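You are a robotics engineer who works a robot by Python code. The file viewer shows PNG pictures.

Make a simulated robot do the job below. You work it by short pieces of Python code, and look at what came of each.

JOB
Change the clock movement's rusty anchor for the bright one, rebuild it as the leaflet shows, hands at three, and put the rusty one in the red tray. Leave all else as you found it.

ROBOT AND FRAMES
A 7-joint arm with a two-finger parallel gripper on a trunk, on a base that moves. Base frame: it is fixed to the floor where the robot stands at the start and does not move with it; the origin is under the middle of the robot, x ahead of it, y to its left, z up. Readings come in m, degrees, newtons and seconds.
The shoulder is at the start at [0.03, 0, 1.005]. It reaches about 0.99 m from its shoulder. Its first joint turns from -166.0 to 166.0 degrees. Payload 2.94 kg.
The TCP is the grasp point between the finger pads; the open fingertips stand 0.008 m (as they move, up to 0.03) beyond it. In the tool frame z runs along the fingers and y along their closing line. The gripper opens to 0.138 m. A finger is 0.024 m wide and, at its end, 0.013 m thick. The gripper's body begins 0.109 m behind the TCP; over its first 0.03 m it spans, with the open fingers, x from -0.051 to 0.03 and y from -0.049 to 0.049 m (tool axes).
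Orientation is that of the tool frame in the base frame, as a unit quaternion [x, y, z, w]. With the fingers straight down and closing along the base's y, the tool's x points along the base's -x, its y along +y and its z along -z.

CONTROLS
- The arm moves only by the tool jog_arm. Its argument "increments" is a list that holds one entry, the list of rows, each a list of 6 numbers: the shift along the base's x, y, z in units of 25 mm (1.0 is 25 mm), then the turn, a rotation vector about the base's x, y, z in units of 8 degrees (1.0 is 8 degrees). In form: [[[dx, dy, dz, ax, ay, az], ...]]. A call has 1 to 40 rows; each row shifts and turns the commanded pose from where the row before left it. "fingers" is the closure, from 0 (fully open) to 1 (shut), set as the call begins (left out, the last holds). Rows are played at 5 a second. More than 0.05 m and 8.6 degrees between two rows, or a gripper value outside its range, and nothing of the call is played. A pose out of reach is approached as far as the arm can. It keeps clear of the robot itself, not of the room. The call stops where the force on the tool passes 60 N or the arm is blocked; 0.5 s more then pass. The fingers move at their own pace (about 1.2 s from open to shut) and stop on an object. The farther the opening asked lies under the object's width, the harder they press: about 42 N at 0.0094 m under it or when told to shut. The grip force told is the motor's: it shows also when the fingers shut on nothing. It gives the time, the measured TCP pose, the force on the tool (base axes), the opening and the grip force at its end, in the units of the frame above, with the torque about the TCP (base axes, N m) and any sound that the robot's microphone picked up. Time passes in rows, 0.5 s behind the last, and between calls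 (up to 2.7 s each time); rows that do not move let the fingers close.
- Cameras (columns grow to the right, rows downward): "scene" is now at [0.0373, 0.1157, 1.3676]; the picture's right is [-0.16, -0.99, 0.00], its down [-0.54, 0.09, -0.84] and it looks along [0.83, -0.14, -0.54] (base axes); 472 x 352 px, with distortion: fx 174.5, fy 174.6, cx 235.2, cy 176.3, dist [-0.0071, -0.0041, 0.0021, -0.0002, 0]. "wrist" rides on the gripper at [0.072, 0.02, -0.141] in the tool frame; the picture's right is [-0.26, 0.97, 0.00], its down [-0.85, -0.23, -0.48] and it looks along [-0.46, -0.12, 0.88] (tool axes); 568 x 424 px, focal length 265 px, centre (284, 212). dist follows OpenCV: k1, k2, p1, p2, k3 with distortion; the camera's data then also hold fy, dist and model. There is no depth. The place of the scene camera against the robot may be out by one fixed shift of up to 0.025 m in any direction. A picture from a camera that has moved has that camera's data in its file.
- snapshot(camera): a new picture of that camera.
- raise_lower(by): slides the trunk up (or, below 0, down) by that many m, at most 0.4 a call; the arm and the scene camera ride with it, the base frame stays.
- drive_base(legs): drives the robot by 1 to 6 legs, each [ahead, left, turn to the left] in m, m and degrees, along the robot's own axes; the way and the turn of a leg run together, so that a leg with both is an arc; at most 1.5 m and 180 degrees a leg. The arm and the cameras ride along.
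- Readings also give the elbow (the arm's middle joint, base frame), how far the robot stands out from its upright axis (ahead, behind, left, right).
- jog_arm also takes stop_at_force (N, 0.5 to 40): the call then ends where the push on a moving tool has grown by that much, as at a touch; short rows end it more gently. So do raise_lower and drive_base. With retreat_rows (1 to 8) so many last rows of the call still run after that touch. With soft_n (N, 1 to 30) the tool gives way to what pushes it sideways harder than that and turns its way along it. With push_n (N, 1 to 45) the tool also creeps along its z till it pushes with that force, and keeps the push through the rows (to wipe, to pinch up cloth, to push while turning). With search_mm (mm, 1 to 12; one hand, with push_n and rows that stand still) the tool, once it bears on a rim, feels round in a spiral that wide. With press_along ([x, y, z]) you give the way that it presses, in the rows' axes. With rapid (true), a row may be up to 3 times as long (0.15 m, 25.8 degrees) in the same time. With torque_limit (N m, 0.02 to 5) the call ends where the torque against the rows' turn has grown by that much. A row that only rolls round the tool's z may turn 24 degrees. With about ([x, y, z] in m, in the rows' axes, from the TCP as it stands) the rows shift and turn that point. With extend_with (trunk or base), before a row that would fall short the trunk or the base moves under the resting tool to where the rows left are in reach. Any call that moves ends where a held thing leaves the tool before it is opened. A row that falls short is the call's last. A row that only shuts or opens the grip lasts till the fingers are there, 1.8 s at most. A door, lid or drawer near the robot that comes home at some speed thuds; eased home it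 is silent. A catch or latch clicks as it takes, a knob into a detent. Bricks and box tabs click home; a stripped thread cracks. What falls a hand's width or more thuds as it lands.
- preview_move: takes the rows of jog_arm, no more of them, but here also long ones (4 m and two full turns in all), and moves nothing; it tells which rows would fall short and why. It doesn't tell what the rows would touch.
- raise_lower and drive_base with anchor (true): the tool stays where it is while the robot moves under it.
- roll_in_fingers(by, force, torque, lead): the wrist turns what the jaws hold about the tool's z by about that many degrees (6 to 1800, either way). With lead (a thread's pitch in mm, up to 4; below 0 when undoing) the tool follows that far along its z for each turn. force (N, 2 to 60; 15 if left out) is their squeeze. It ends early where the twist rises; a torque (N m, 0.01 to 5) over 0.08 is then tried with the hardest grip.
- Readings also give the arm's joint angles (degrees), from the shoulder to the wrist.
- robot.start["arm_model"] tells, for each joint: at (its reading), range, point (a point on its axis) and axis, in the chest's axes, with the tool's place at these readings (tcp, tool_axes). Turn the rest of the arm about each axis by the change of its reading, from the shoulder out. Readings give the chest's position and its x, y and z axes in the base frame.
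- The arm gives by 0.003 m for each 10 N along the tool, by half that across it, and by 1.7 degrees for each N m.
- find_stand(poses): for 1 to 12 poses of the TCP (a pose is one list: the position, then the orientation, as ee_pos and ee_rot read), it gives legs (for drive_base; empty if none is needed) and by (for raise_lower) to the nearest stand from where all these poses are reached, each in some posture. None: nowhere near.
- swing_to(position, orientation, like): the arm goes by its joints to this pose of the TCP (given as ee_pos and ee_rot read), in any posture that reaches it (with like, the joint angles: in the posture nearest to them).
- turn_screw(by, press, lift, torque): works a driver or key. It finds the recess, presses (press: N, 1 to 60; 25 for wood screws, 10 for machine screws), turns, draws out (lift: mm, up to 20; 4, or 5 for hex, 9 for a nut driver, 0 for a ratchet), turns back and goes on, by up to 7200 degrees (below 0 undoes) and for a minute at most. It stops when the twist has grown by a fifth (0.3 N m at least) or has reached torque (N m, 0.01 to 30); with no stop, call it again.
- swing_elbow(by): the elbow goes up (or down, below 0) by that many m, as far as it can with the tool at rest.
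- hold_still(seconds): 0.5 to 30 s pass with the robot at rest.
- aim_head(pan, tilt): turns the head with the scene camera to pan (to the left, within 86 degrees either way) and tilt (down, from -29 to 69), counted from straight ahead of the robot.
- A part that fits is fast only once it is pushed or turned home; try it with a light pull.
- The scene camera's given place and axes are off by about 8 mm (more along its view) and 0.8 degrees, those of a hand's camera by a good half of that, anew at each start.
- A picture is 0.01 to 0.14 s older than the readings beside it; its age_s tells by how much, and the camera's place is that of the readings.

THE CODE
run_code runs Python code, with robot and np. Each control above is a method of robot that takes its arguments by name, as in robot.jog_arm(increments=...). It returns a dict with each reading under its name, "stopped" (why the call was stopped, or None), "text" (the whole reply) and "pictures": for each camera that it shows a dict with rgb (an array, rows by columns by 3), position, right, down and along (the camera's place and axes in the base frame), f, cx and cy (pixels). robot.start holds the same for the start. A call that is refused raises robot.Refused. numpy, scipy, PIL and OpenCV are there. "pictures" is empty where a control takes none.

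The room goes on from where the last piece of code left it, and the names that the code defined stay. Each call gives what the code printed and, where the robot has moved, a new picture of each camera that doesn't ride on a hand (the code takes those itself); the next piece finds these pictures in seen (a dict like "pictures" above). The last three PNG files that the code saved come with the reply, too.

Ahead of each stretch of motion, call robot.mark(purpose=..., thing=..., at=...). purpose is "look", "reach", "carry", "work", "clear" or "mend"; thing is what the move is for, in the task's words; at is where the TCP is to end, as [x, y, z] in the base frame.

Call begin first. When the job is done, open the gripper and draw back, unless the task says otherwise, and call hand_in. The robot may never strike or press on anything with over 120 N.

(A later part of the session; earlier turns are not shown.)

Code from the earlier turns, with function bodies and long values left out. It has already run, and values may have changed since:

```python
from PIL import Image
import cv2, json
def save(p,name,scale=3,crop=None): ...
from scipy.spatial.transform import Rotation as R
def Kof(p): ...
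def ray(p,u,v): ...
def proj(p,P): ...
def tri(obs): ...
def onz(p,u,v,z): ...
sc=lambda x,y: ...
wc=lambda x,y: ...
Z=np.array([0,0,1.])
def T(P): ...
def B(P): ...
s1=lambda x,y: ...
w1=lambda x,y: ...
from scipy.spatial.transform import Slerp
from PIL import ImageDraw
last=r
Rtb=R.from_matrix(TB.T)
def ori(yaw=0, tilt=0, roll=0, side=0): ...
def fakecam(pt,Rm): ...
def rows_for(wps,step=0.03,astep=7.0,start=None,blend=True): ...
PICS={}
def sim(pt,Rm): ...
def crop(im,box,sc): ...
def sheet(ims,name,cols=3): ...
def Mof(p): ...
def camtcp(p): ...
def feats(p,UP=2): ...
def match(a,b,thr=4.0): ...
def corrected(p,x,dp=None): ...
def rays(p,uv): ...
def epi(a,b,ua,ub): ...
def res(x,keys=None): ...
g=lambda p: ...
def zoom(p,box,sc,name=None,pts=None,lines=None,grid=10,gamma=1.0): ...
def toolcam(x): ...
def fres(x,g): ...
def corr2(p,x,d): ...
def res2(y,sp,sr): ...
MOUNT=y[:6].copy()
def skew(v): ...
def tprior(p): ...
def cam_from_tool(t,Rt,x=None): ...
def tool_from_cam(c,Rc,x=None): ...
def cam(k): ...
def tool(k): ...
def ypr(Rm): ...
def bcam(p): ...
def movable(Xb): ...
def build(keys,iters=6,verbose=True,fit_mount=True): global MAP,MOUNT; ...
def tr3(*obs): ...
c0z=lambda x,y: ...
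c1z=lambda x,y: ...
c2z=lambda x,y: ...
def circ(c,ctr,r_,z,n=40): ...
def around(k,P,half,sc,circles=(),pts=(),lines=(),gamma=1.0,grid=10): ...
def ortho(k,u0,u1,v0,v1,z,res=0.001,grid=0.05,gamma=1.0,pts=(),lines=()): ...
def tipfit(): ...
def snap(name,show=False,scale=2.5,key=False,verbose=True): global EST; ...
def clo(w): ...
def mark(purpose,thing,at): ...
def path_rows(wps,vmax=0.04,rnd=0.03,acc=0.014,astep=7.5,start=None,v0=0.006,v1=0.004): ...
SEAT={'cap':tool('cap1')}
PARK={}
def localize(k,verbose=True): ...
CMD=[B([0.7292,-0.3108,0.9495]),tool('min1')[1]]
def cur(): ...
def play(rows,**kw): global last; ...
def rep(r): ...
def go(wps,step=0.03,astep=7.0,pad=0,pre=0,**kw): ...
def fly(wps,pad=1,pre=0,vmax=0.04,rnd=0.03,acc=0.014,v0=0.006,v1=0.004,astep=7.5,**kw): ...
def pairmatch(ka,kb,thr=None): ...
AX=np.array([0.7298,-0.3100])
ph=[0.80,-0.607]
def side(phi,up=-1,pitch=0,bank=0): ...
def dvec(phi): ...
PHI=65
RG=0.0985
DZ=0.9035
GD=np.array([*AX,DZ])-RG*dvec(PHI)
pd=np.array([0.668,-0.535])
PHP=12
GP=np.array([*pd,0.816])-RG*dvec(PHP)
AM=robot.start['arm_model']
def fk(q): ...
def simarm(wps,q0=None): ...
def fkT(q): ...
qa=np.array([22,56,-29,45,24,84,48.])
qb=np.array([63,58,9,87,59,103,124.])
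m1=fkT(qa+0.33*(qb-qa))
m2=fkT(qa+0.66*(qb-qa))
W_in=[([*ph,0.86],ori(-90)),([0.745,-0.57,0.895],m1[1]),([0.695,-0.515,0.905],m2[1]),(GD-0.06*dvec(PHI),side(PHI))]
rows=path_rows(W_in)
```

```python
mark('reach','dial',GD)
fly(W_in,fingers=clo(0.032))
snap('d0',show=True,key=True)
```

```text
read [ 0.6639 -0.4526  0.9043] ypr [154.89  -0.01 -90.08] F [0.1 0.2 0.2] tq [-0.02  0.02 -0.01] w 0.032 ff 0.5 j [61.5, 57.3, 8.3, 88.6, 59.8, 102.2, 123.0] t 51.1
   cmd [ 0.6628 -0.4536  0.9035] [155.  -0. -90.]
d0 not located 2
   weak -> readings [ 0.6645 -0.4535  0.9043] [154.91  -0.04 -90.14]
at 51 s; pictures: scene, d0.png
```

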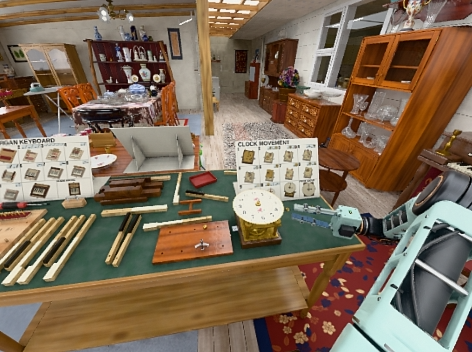

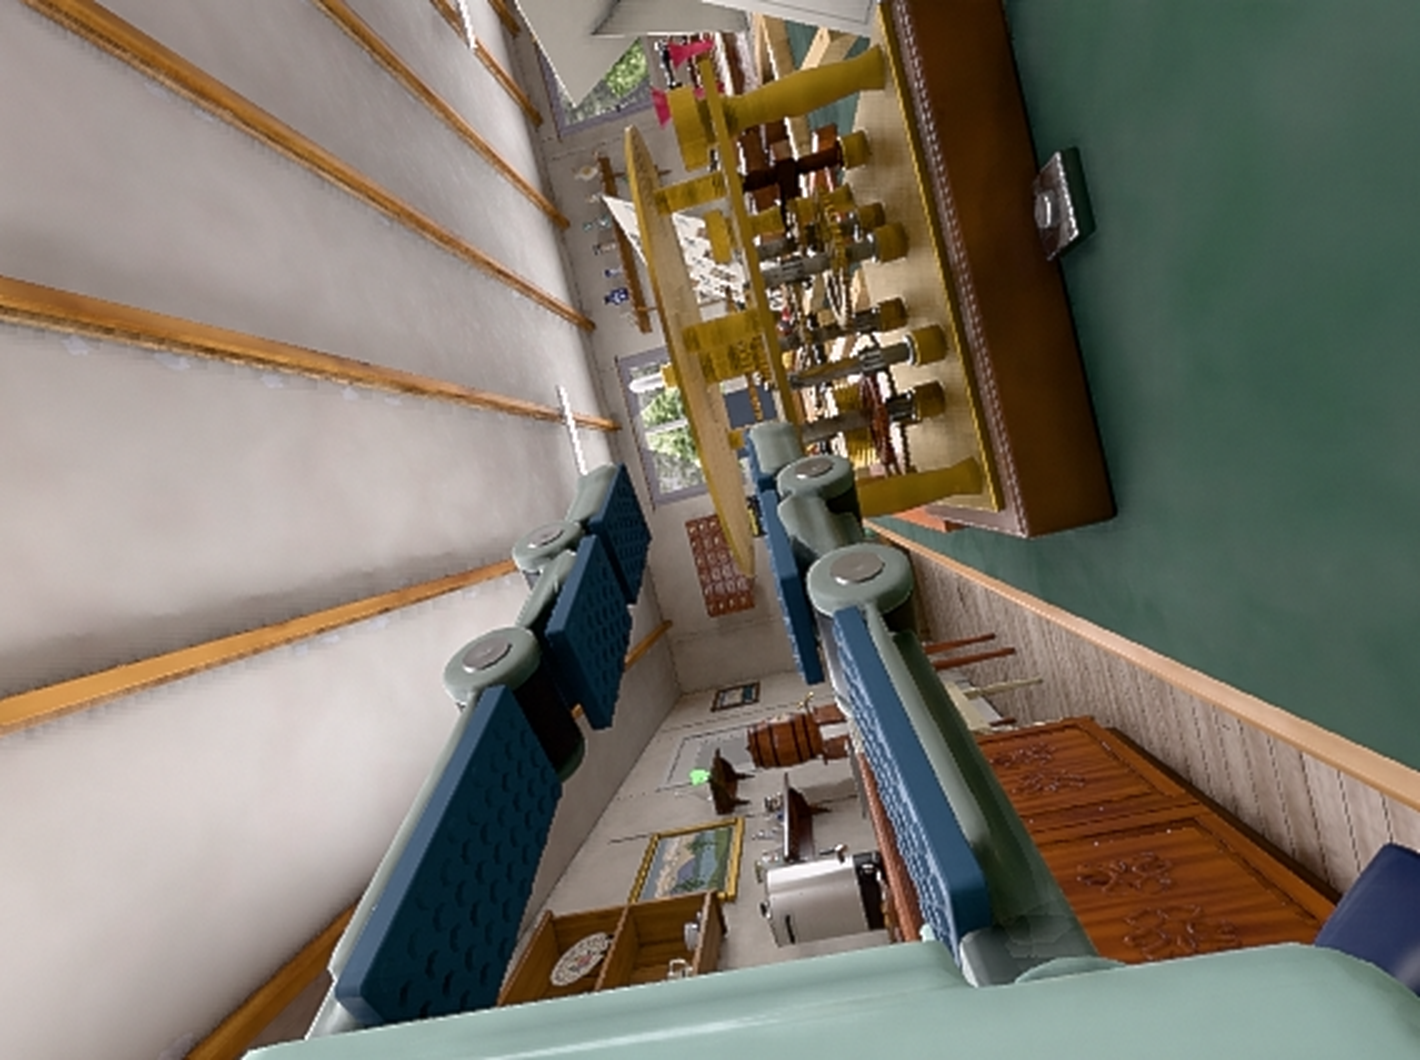

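```python
def virt(k,target,half_w,half_h,res=0.0002,gamma=0.8,level=True):
    """virtual upright camera at the same centre, looking level toward target"""
    c=cam(k);t=np.array(target,float);d=t-c['position']
    if level: d[2]=0
    dist=np.linalg.norm(d);d/=dist;rt=np.cross(d,Z);rt/=np.linalg.norm(rt);dn=np.cross(d,rt)
    W_,H_=int(2*half_w/res),int(2*half_h/res);f=dist/res
    v=dict(position=c['position'],right=rt,down=dn,along=d,f=f,cx=W_/2,cy=H_/2-np.dot(t-c['position'],dn)/res)
    xx,yy=np.meshgrid(np.arange(W_)+0.5,np.arange(H_)+0.5)
    P=c['position']+d+((xx.ravel()-v['cx'])/f)[:,None]*rt+((yy.ravel()-v['cy'])/f)[:,None]*dn
    uv=proj(c,P).reshape(H_,W_,2).astype(np.float32)-0.5
    rgb=(255*(np.asarray(c['rgb'])/255.)**gamma).astype(np.uint8)
    v['rgb']=cv2.remap(rgb,uv[...,0],uv[...,1],cv2.INTER_CUBIC);return v
def draw(v,lines=(),pts=(),name=None):
    im=Image.fromarray(v['rgb']);d=ImageDraw.Draw(im)
    for L in lines: d.line([tuple(q) for q in proj(v,L)],fill=(255,0,0))
    for P in pts:
        x,y_=proj(v,P)[0];d.line([(x-5,y_),(x+5,y_)],fill=(0,255,0));d.line([(x,y_-5),(x,y_+5)],fill=(0,255,0))
    if name: im.save(name)
    return im
def ring(c,r_,z,n=60):
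    a=np.linspace(0,2*np.pi,n+1);return np.c_[c[0]+r_*np.cos(a),c[1]+r_*np.sin(a),np.full(n+1,z)]
def rect(u0,u1,v0,v1,z): return np.array([[u0,v0,z],[u0,v1,z],[u1,v1,z],[u1,v0,z],[u0,v0,z]])
vd0=virt('d0',[*AX,0.865],0.13,0.085,0.00016)
draw(vd0,name='a.png')
draw(vd0,[ring(AX,0.095,0.905),ring(AX,0.095,0.902),rect(0.645,0.815,-0.375,-0.245,0.8723)],[[*AX,0.937],[*AX,0.919],[*AX,0.91]],'b.png')
```

```text
at 51 s; pictures: a.png, b.png
```

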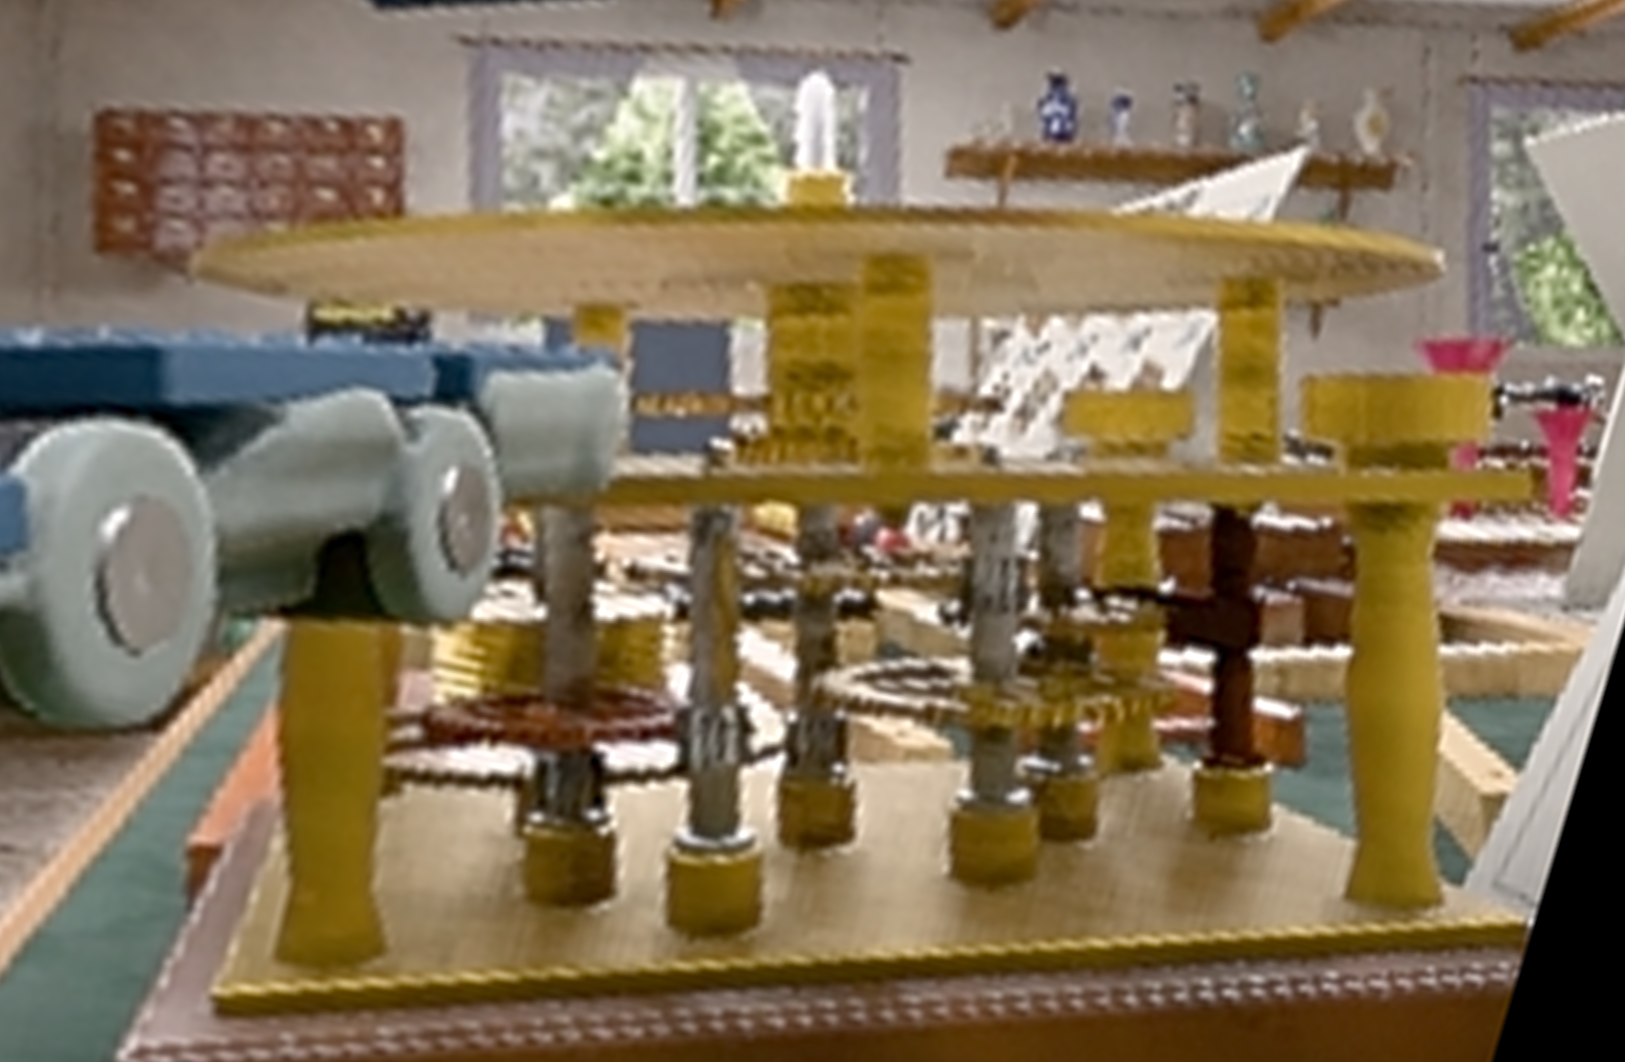

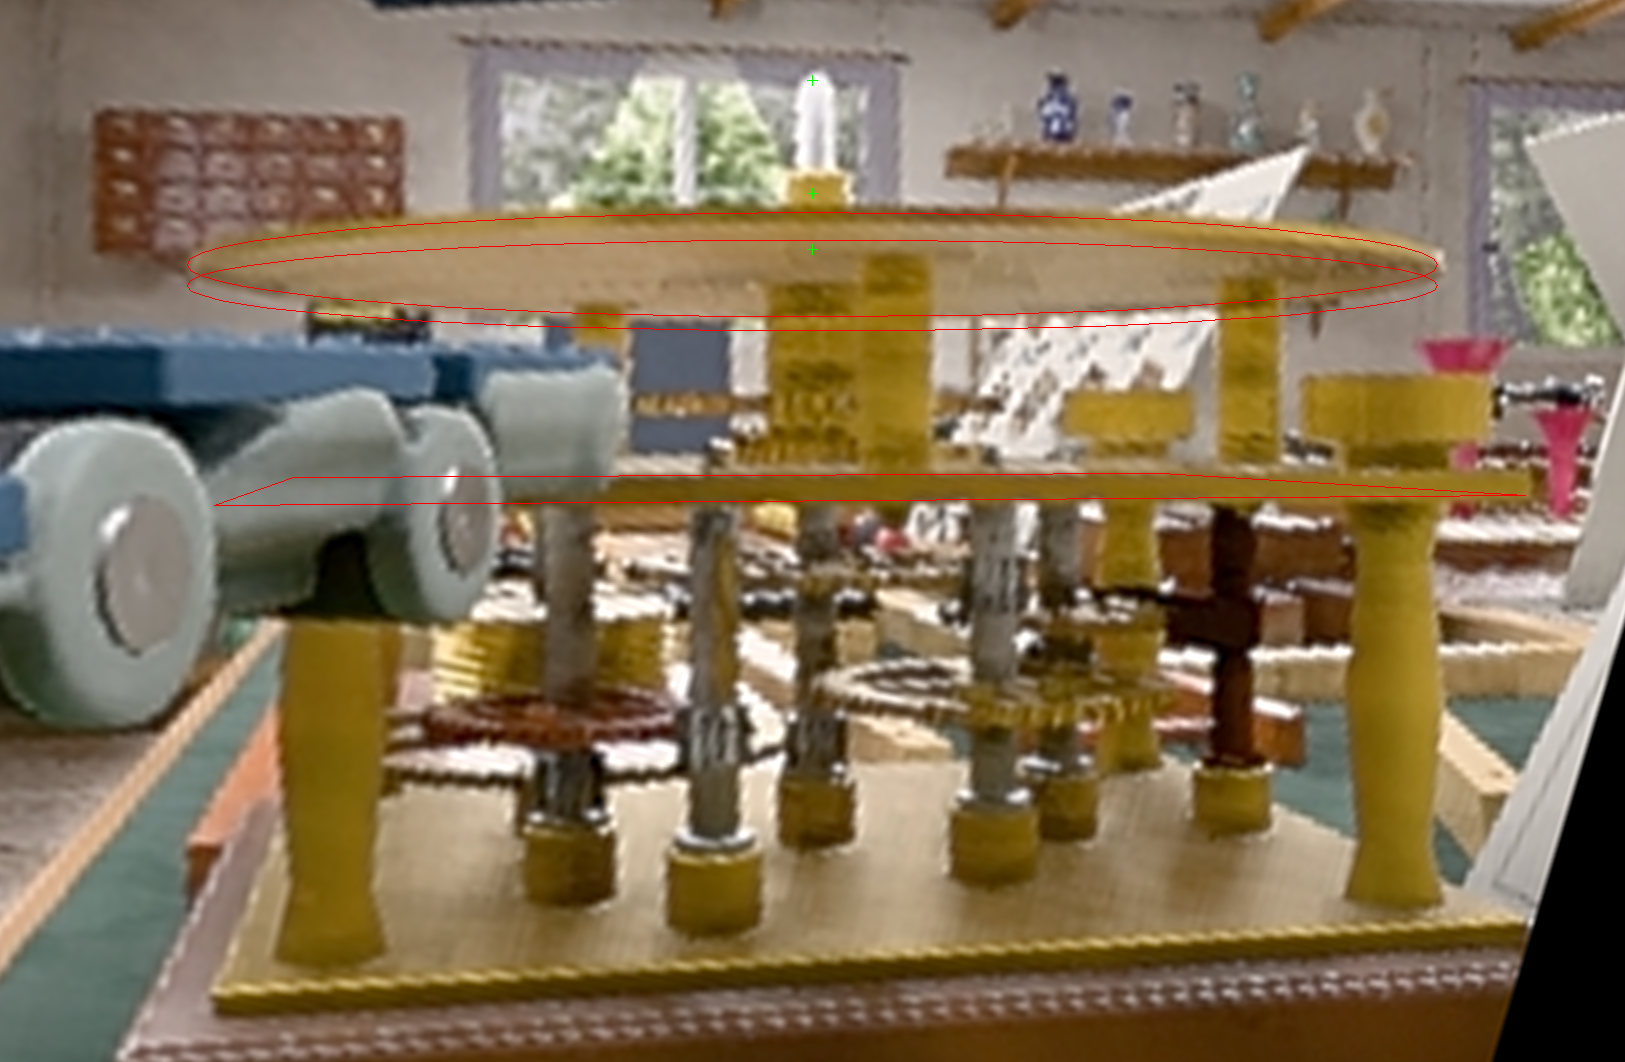

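```python
GD[2]=0.904
fly([(GD,side(PHI))],vmax=0.015,stop_at_force=5)
snap('d1',key=True)
vd1=virt('d1',[*AX,0.885],0.13,0.06,0.00016)
draw(vd1,[ring(AX,0.095,0.9058),ring(AX,0.095,0.9035)],[[*AX,0.938]],'a.png')
c=toolcam(MOUNT)
zoom(PICS['d1'],(215,130,345,260),9,'b.png',lines=[proj(c,[[0.03,0,0.0035],[-0.03,0,0.0035]])])
```

```text
read [ 0.6881 -0.3986  0.9024] ypr [154.97   0.08 -90.09] F [ 0.2 -0.1  1.1] tq [0.   0.   0.03] w 0.032 ff 0.0 j [57.7, 54.7, 10.2, 95.5, 63.1, 96.5, 120.6] t 53.9
   cmd [ 0.6882 -0.3993  0.904 ] [155.   0. -90.]
d1 not located 0
   weak -> readings [ 0.6882 -0.3989  0.9029] [155.02   0.04 -90.08]
at 54 s; pictures: scene, a.png, b.png
```

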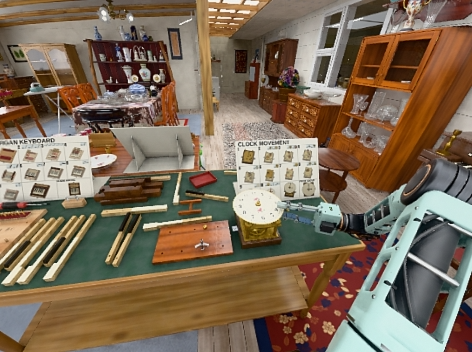

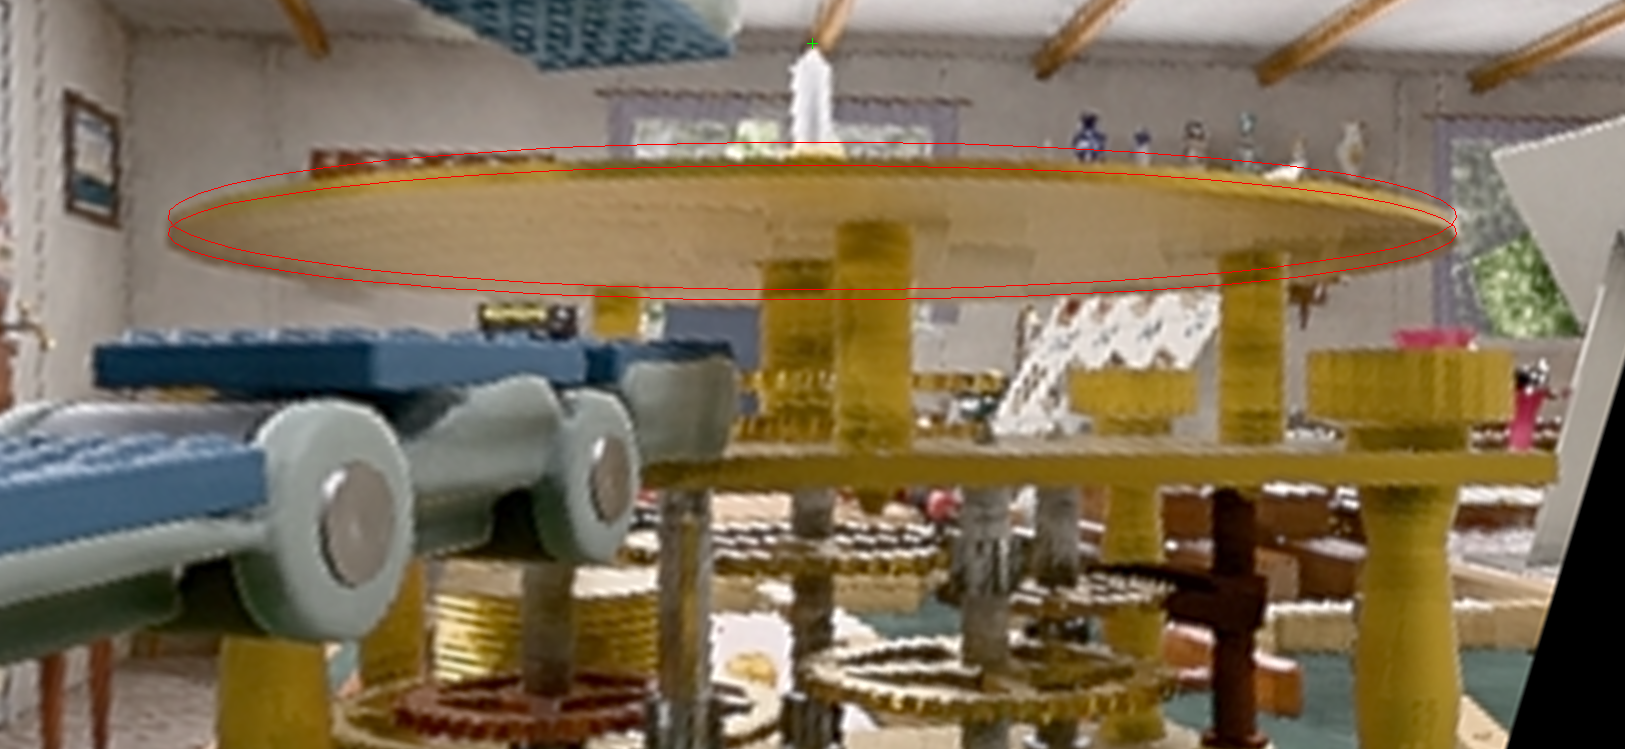

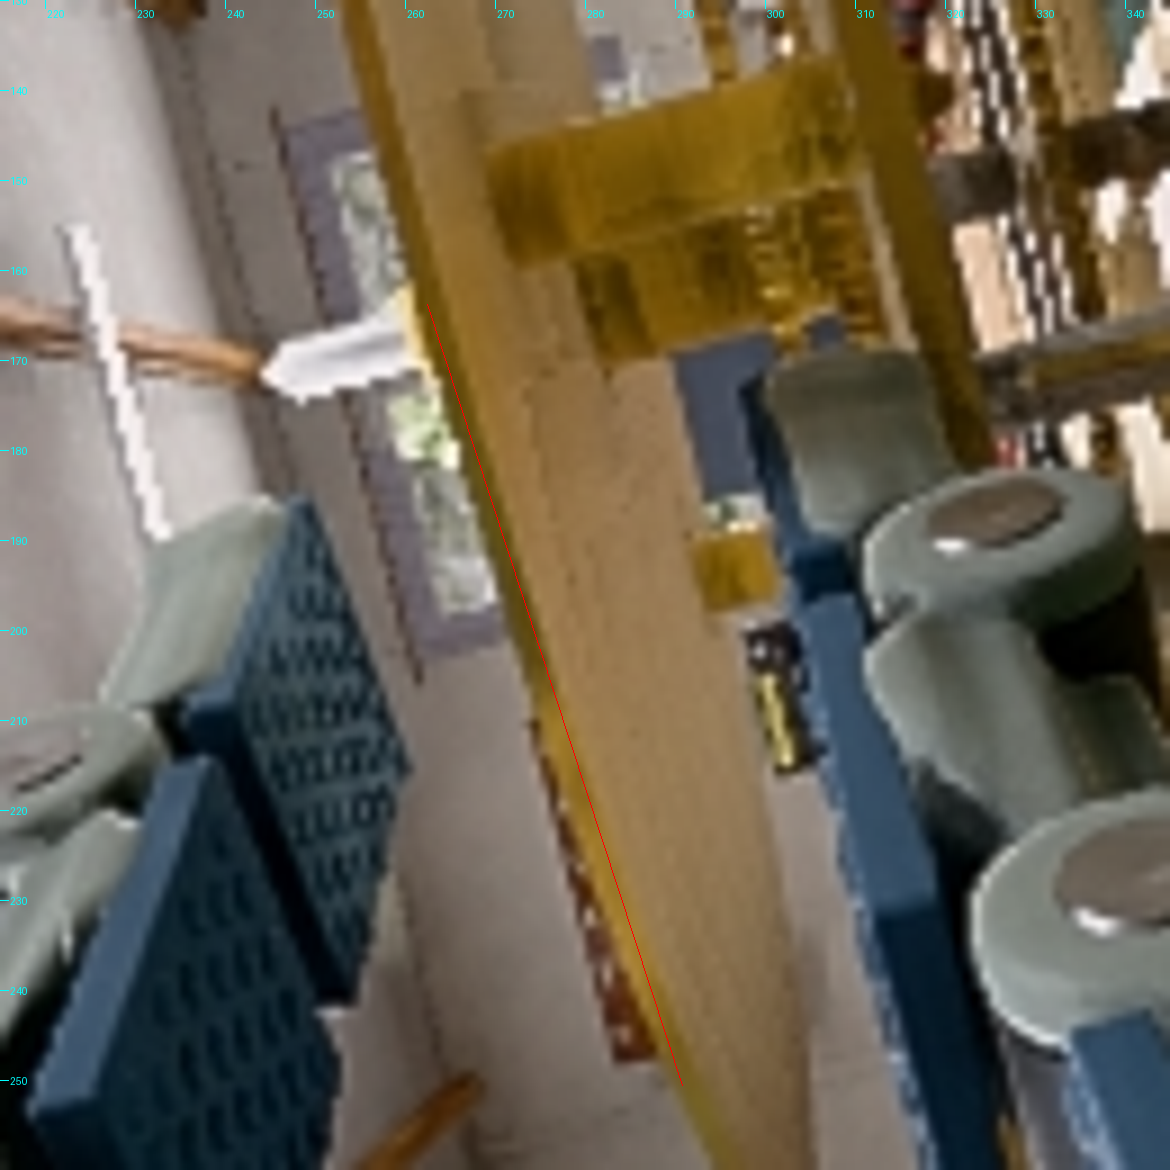

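```python
go([],pad=4,fingers=1.0)
snap('d2'); SEAT['dial']=(T(CMD[0]),CMD[1],tool('d2'))
mark('work','dial',GD+[0,0,0.014])
go([(GD+[0,0,0.014],side(PHI))],step=0.002,stop_at_force=12,pad=2)
snap('d3')
sheet([draw(virt(k,[*AX,0.895],0.13,0.045,0.00016),[ring(AX,0.095,0.9035+dz)]) for k,dz in(('d2',0),('d3',0.014))],'a.png',1)
```

```text
read [ 0.6882 -0.3985  0.9025] ypr [154.97   0.08 -90.09] F [-0.1  0.4  0.8] tq [0.04 0.04 0.02] w 0.0019 ff 38.1 j [57.7, 54.7, 10.2, 95.5, 63.1, 96.5, 120.6] t 55.5
    ['mean force: [0.02, 0.16, 0.03]']
   cmd [ 0.6882 -0.3993  0.904 ] [155.   0. -90.]
d2 not located 2
   weak -> readings [ 0.6883 -0.3988  0.903 ] [155.03   0.03 -90.09]
read [ 0.6886 -0.4008  0.9171] ypr [155.05  -0.32 -89.98] F [-0.1  0.9 -3.5] tq [-0.28  0.14  0.01] w 0.0019 ff 38.1 j [57.8, 52.8, 10.3, 96.0, 63.4, 97.1, 122.2] t 57.8
    ['mean force: [0.0, 0.07, -3.5]']
   cmd [ 0.6882 -0.3993  0.918 ] [155.   0. -90.]
d3 not located 2
   weak -> readings [ 0.6882 -0.4007  0.9174] [154.97  -0.26 -89.99]
at 58 s; pictures: scene, a.png
```

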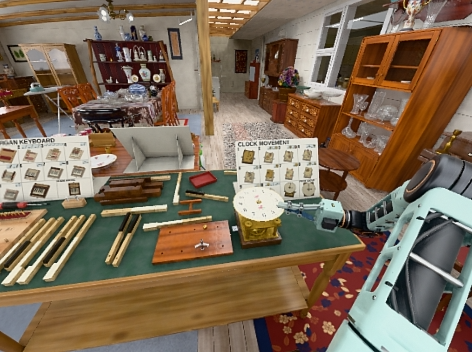

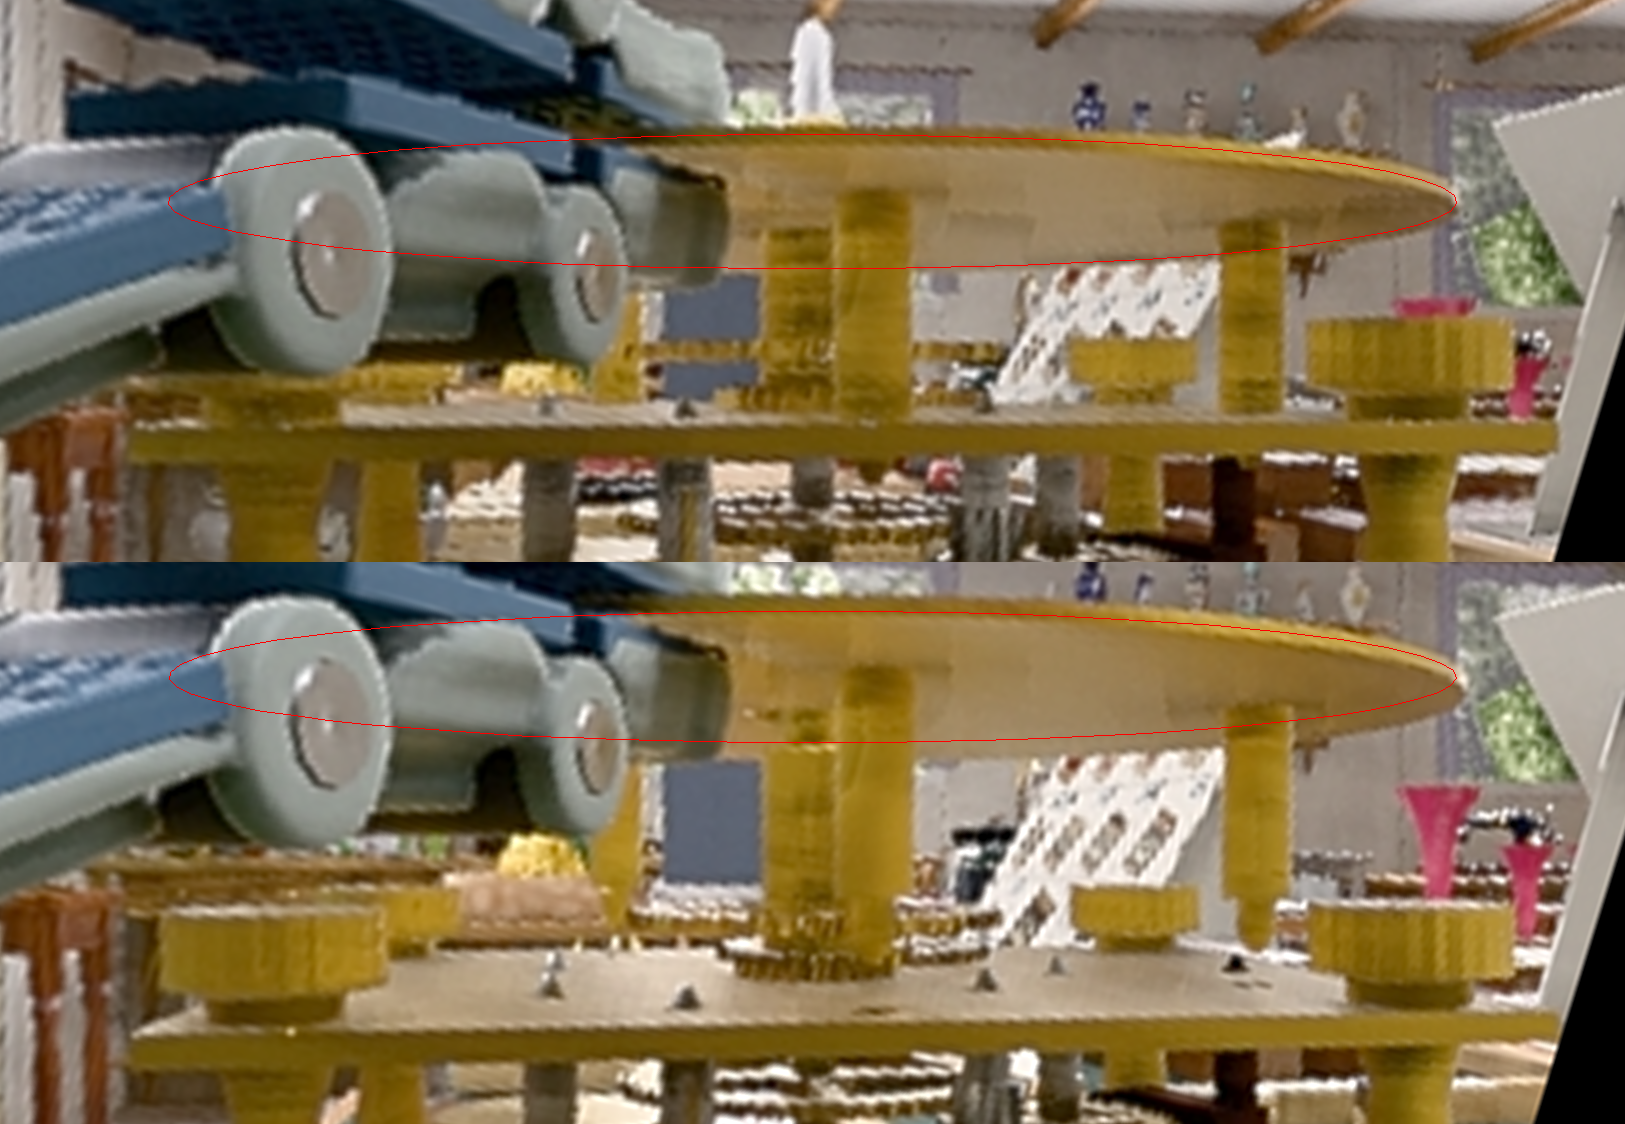

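```python
mark('carry','dial',GP)
W=[(GD+[0,0,0.10],side(PHI)),(GP+[0,0,0.175],side(PHP)),(GP+[0,0,0.012],side(PHP))]
print(robot.preview_move(increments=[path_rows(W,vmax=0.03,rnd=[0.035,0.05],acc=0.008,astep=6)])['text'])
fly(W,vmax=0.03,rnd=[0.035,0.05],acc=0.008,astep=6,pad=2)
snap('d4',show=True)
draw(virt('d4',[*pd,0.80],0.13,0.05,0.00016),[ring(pd,0.095,0.8275),np.array([[0.585,-0.4,0.78],[0.585,-0.68,0.78]])],name='a.png')
```

```text
every row is in reach
read [ 0.5717 -0.5554  0.8279] ypr [102.21  -0.25 -89.95] F [ 1.2  0.1 -2.4] tq [-0.04  0.31  0.03] w 0.0019 ff 38.7 j [79.7, 56.0, -0.1, 121.0, 88.3, 90.1, 93.2] t 62.3
    ['mean force: [0.29, 0.01, -3.74]']
   cmd [ 0.5717 -0.5555  0.828 ] [102.  -0. -90.]
d4 tcp [ 0.572  -0.5556  0.8279] ypr [102.21  -0.18 -89.9 ] n 62 med 1.25 sd [0.54 0.35 0.34] vs reading [ 0.2 -0.1 -0.6]
   weak -> readings [ 0.5718 -0.5555  0.8285] [102.22  -0.17 -89.94]
at 62 s; pictures: scene, d4.png, a.png
```

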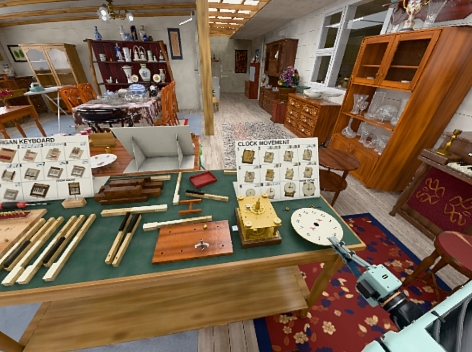

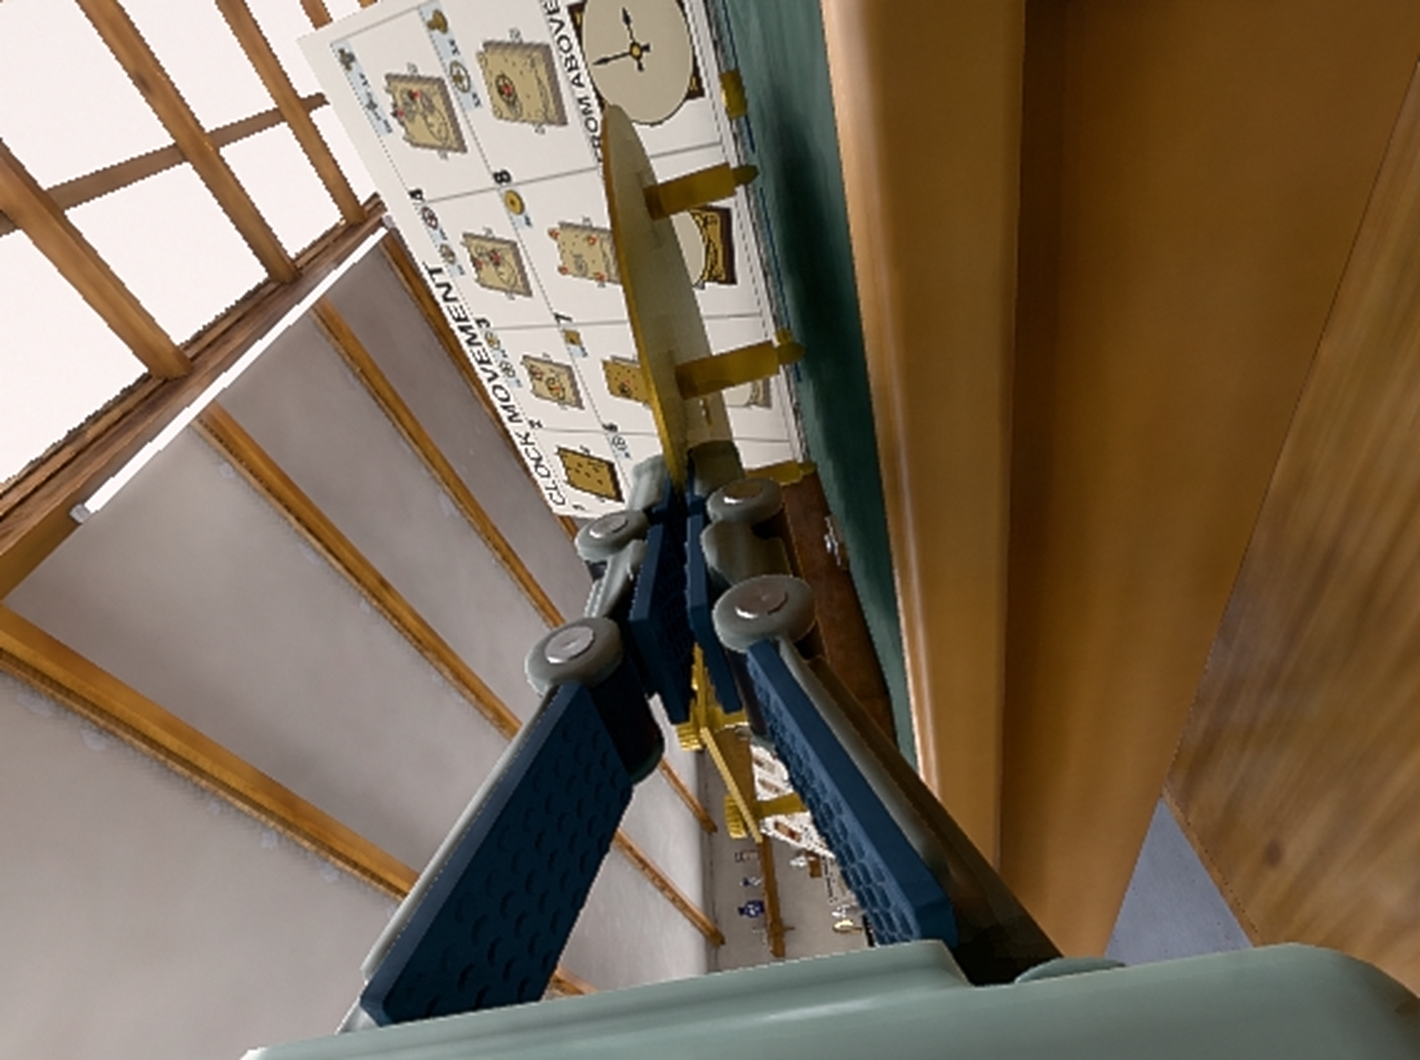

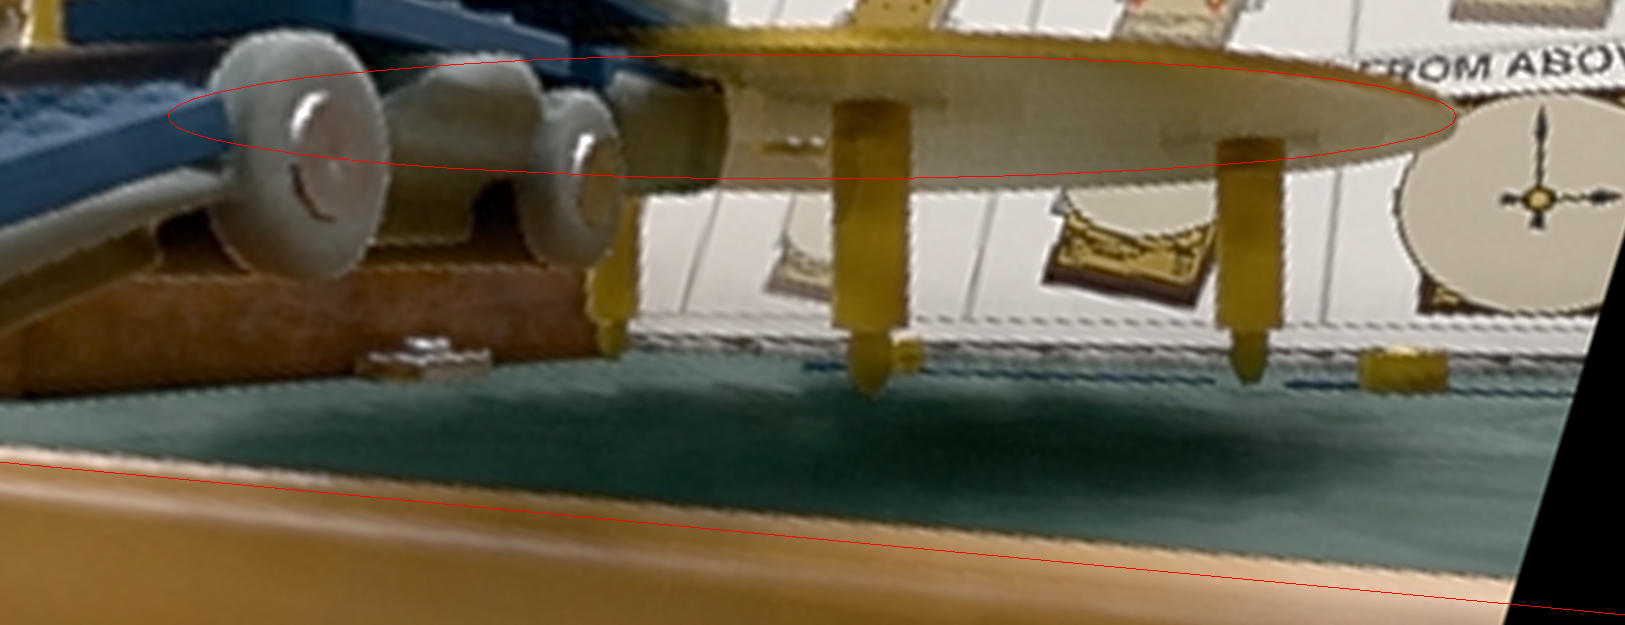

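```python
go([(GP-[0,0,0.004],side(PHP))],step=0.0015,stop_at_force=4)
snap('d5')
draw(virt('d5',[*pd,0.80],0.13,0.05,0.00016),[ring(pd,0.095,0.815)],name='a.png')
```

```text
read [ 0.5706 -0.5547  0.8159] ypr [101.89   0.1  -90.62] F [0.1 1.  0.3] tq [-0.01  0.04 -0.01] w 0.0019 ff 38.2 j [79.9, 58.4, 0.2, 120.2, 88.5, 90.5, 91.5] t 64.8
    ["stopped in row 10: the force on the tool changed by as much as was asked; the commanded pose now lies on the row's line, as far along as the tool got"]
   cmd [ 0.5717 -0.5555  0.8159] [102.  -0. -90.]
d5 tcp [ 0.5714 -0.5549  0.8169] ypr [101.89   0.05 -90.67] n 63 med 1.18 sd [0.56 0.33 0.33] vs reading [-0.   0.2  0.5]
   weak -> readings [ 0.5714 -0.5551  0.8164] [101.87   0.05 -90.65]
at 65 s; pictures: scene, a.png
```

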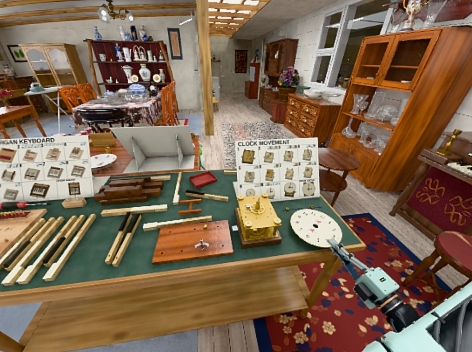

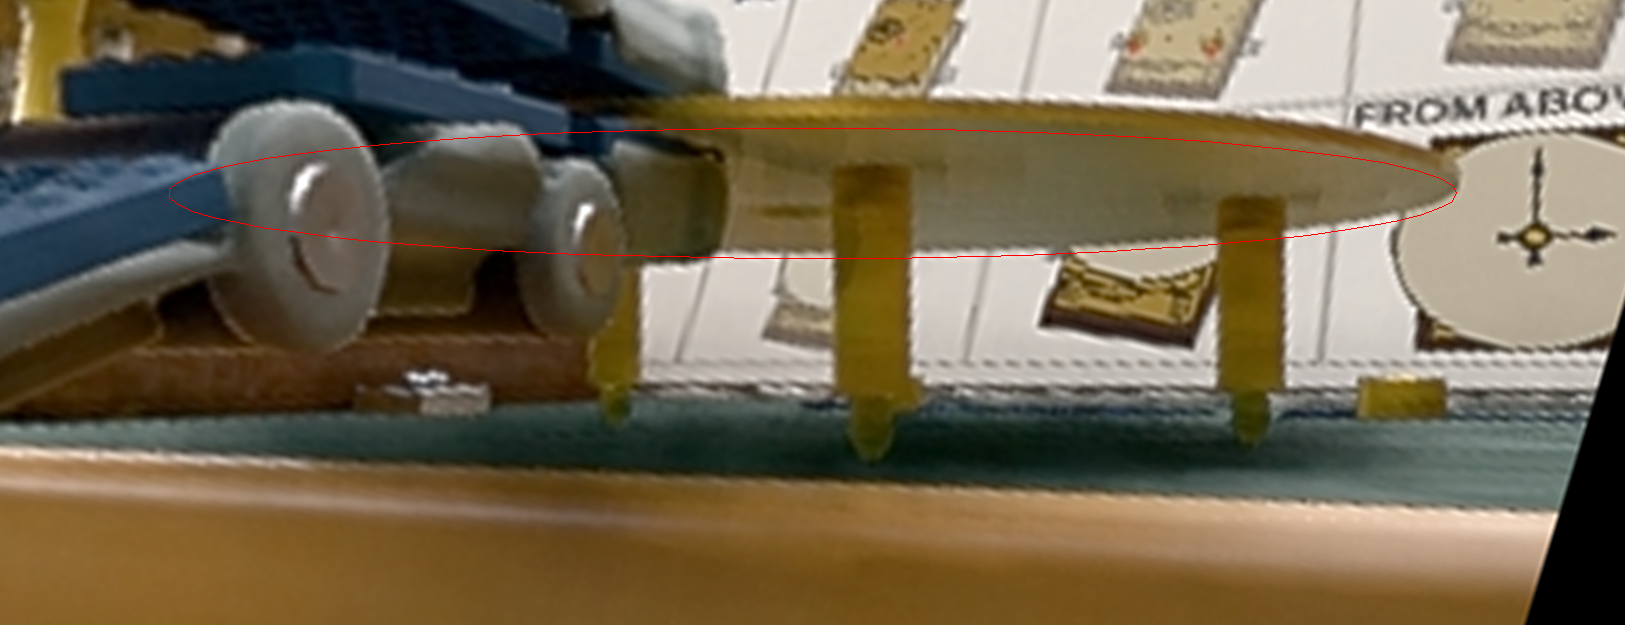

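```python
PARK['dial']=(T(CMD[0]),CMD[1],tool('d5'))
mark('clear','dial',T(CMD[0])-0.05*dvec(PHP))
go([],pad=2,fingers=clo(0.019))
snap('d6')
sheet([zoom(PICS[k],(230,30,350,260),6) for k in('d2','d5','d6')],'a.png',3)
P0=T(CMD[0])-0.05*dvec(PHP)
qa=np.array([86,45,0,124,90,92,95.]);qb=np.array([5,18,-3,87,2,75,-3.])
for t in np.linspace(0,1,6):
    p,Rm=fkT(qa+t*(qb-qa));print(t,p,T(Rm.as_matrix().T)[2].round(2),'cam',p+T(Rm.apply([0.07,0.023,-0.136])))
```

```text
read [ 0.5706 -0.5547  0.8159] ypr [101.93  -0.19 -90.17] F [ 1.2  0.5 -0.3] tq [ 0.01 -0.02 -0.02] w 0.0177 ff 0.1 j [79.8, 58.0, 0.0, 120.4, 88.6, 90.2, 91.8] t 65.5
    ['mean force: [0.03, 0.0, 0.01]']
   cmd [ 0.5717 -0.5555  0.8159] [102.  -0. -90.]
d6 tcp [ 0.571  -0.555   0.8169] ypr [101.89  -0.21 -90.16] n 56 med 1.39 sd [0.56 0.35 0.33] vs reading [-0.2  0.2  0.4]
   weak -> readings [ 0.5712 -0.5552  0.8165] [101.87  -0.21 -90.14]
0.0 [ 0.537  -0.6043  0.9054] [1.   0.08 0.03] cam [ 0.4078 -0.6869  0.8852]
0.2 [ 0.6027 -0.4942  0.9109] [ 0.8   0.58 -0.15] cam [ 0.5369 -0.6269  0.9554]
0.4 [ 0.624  -0.4081  0.9067] [ 0.42  0.81 -0.42] cam [ 0.6215 -0.52    1.0134]
0.6000000000000001 [ 0.6365 -0.3608  0.9096] [ 0.05  0.71 -0.7 ] cam [ 0.6528 -0.4094  1.0555]
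0.8 [ 0.6693 -0.3365  0.9378] [-0.11  0.39 -0.92] cam [ 0.6543 -0.3284  1.0915]
1.0 [ 0.7256 -0.304   1.0053] [ 0.    0.02 -1.  ] cam [ 0.6576 -0.2771  1.1416]
at 66 s; pictures: scene
```

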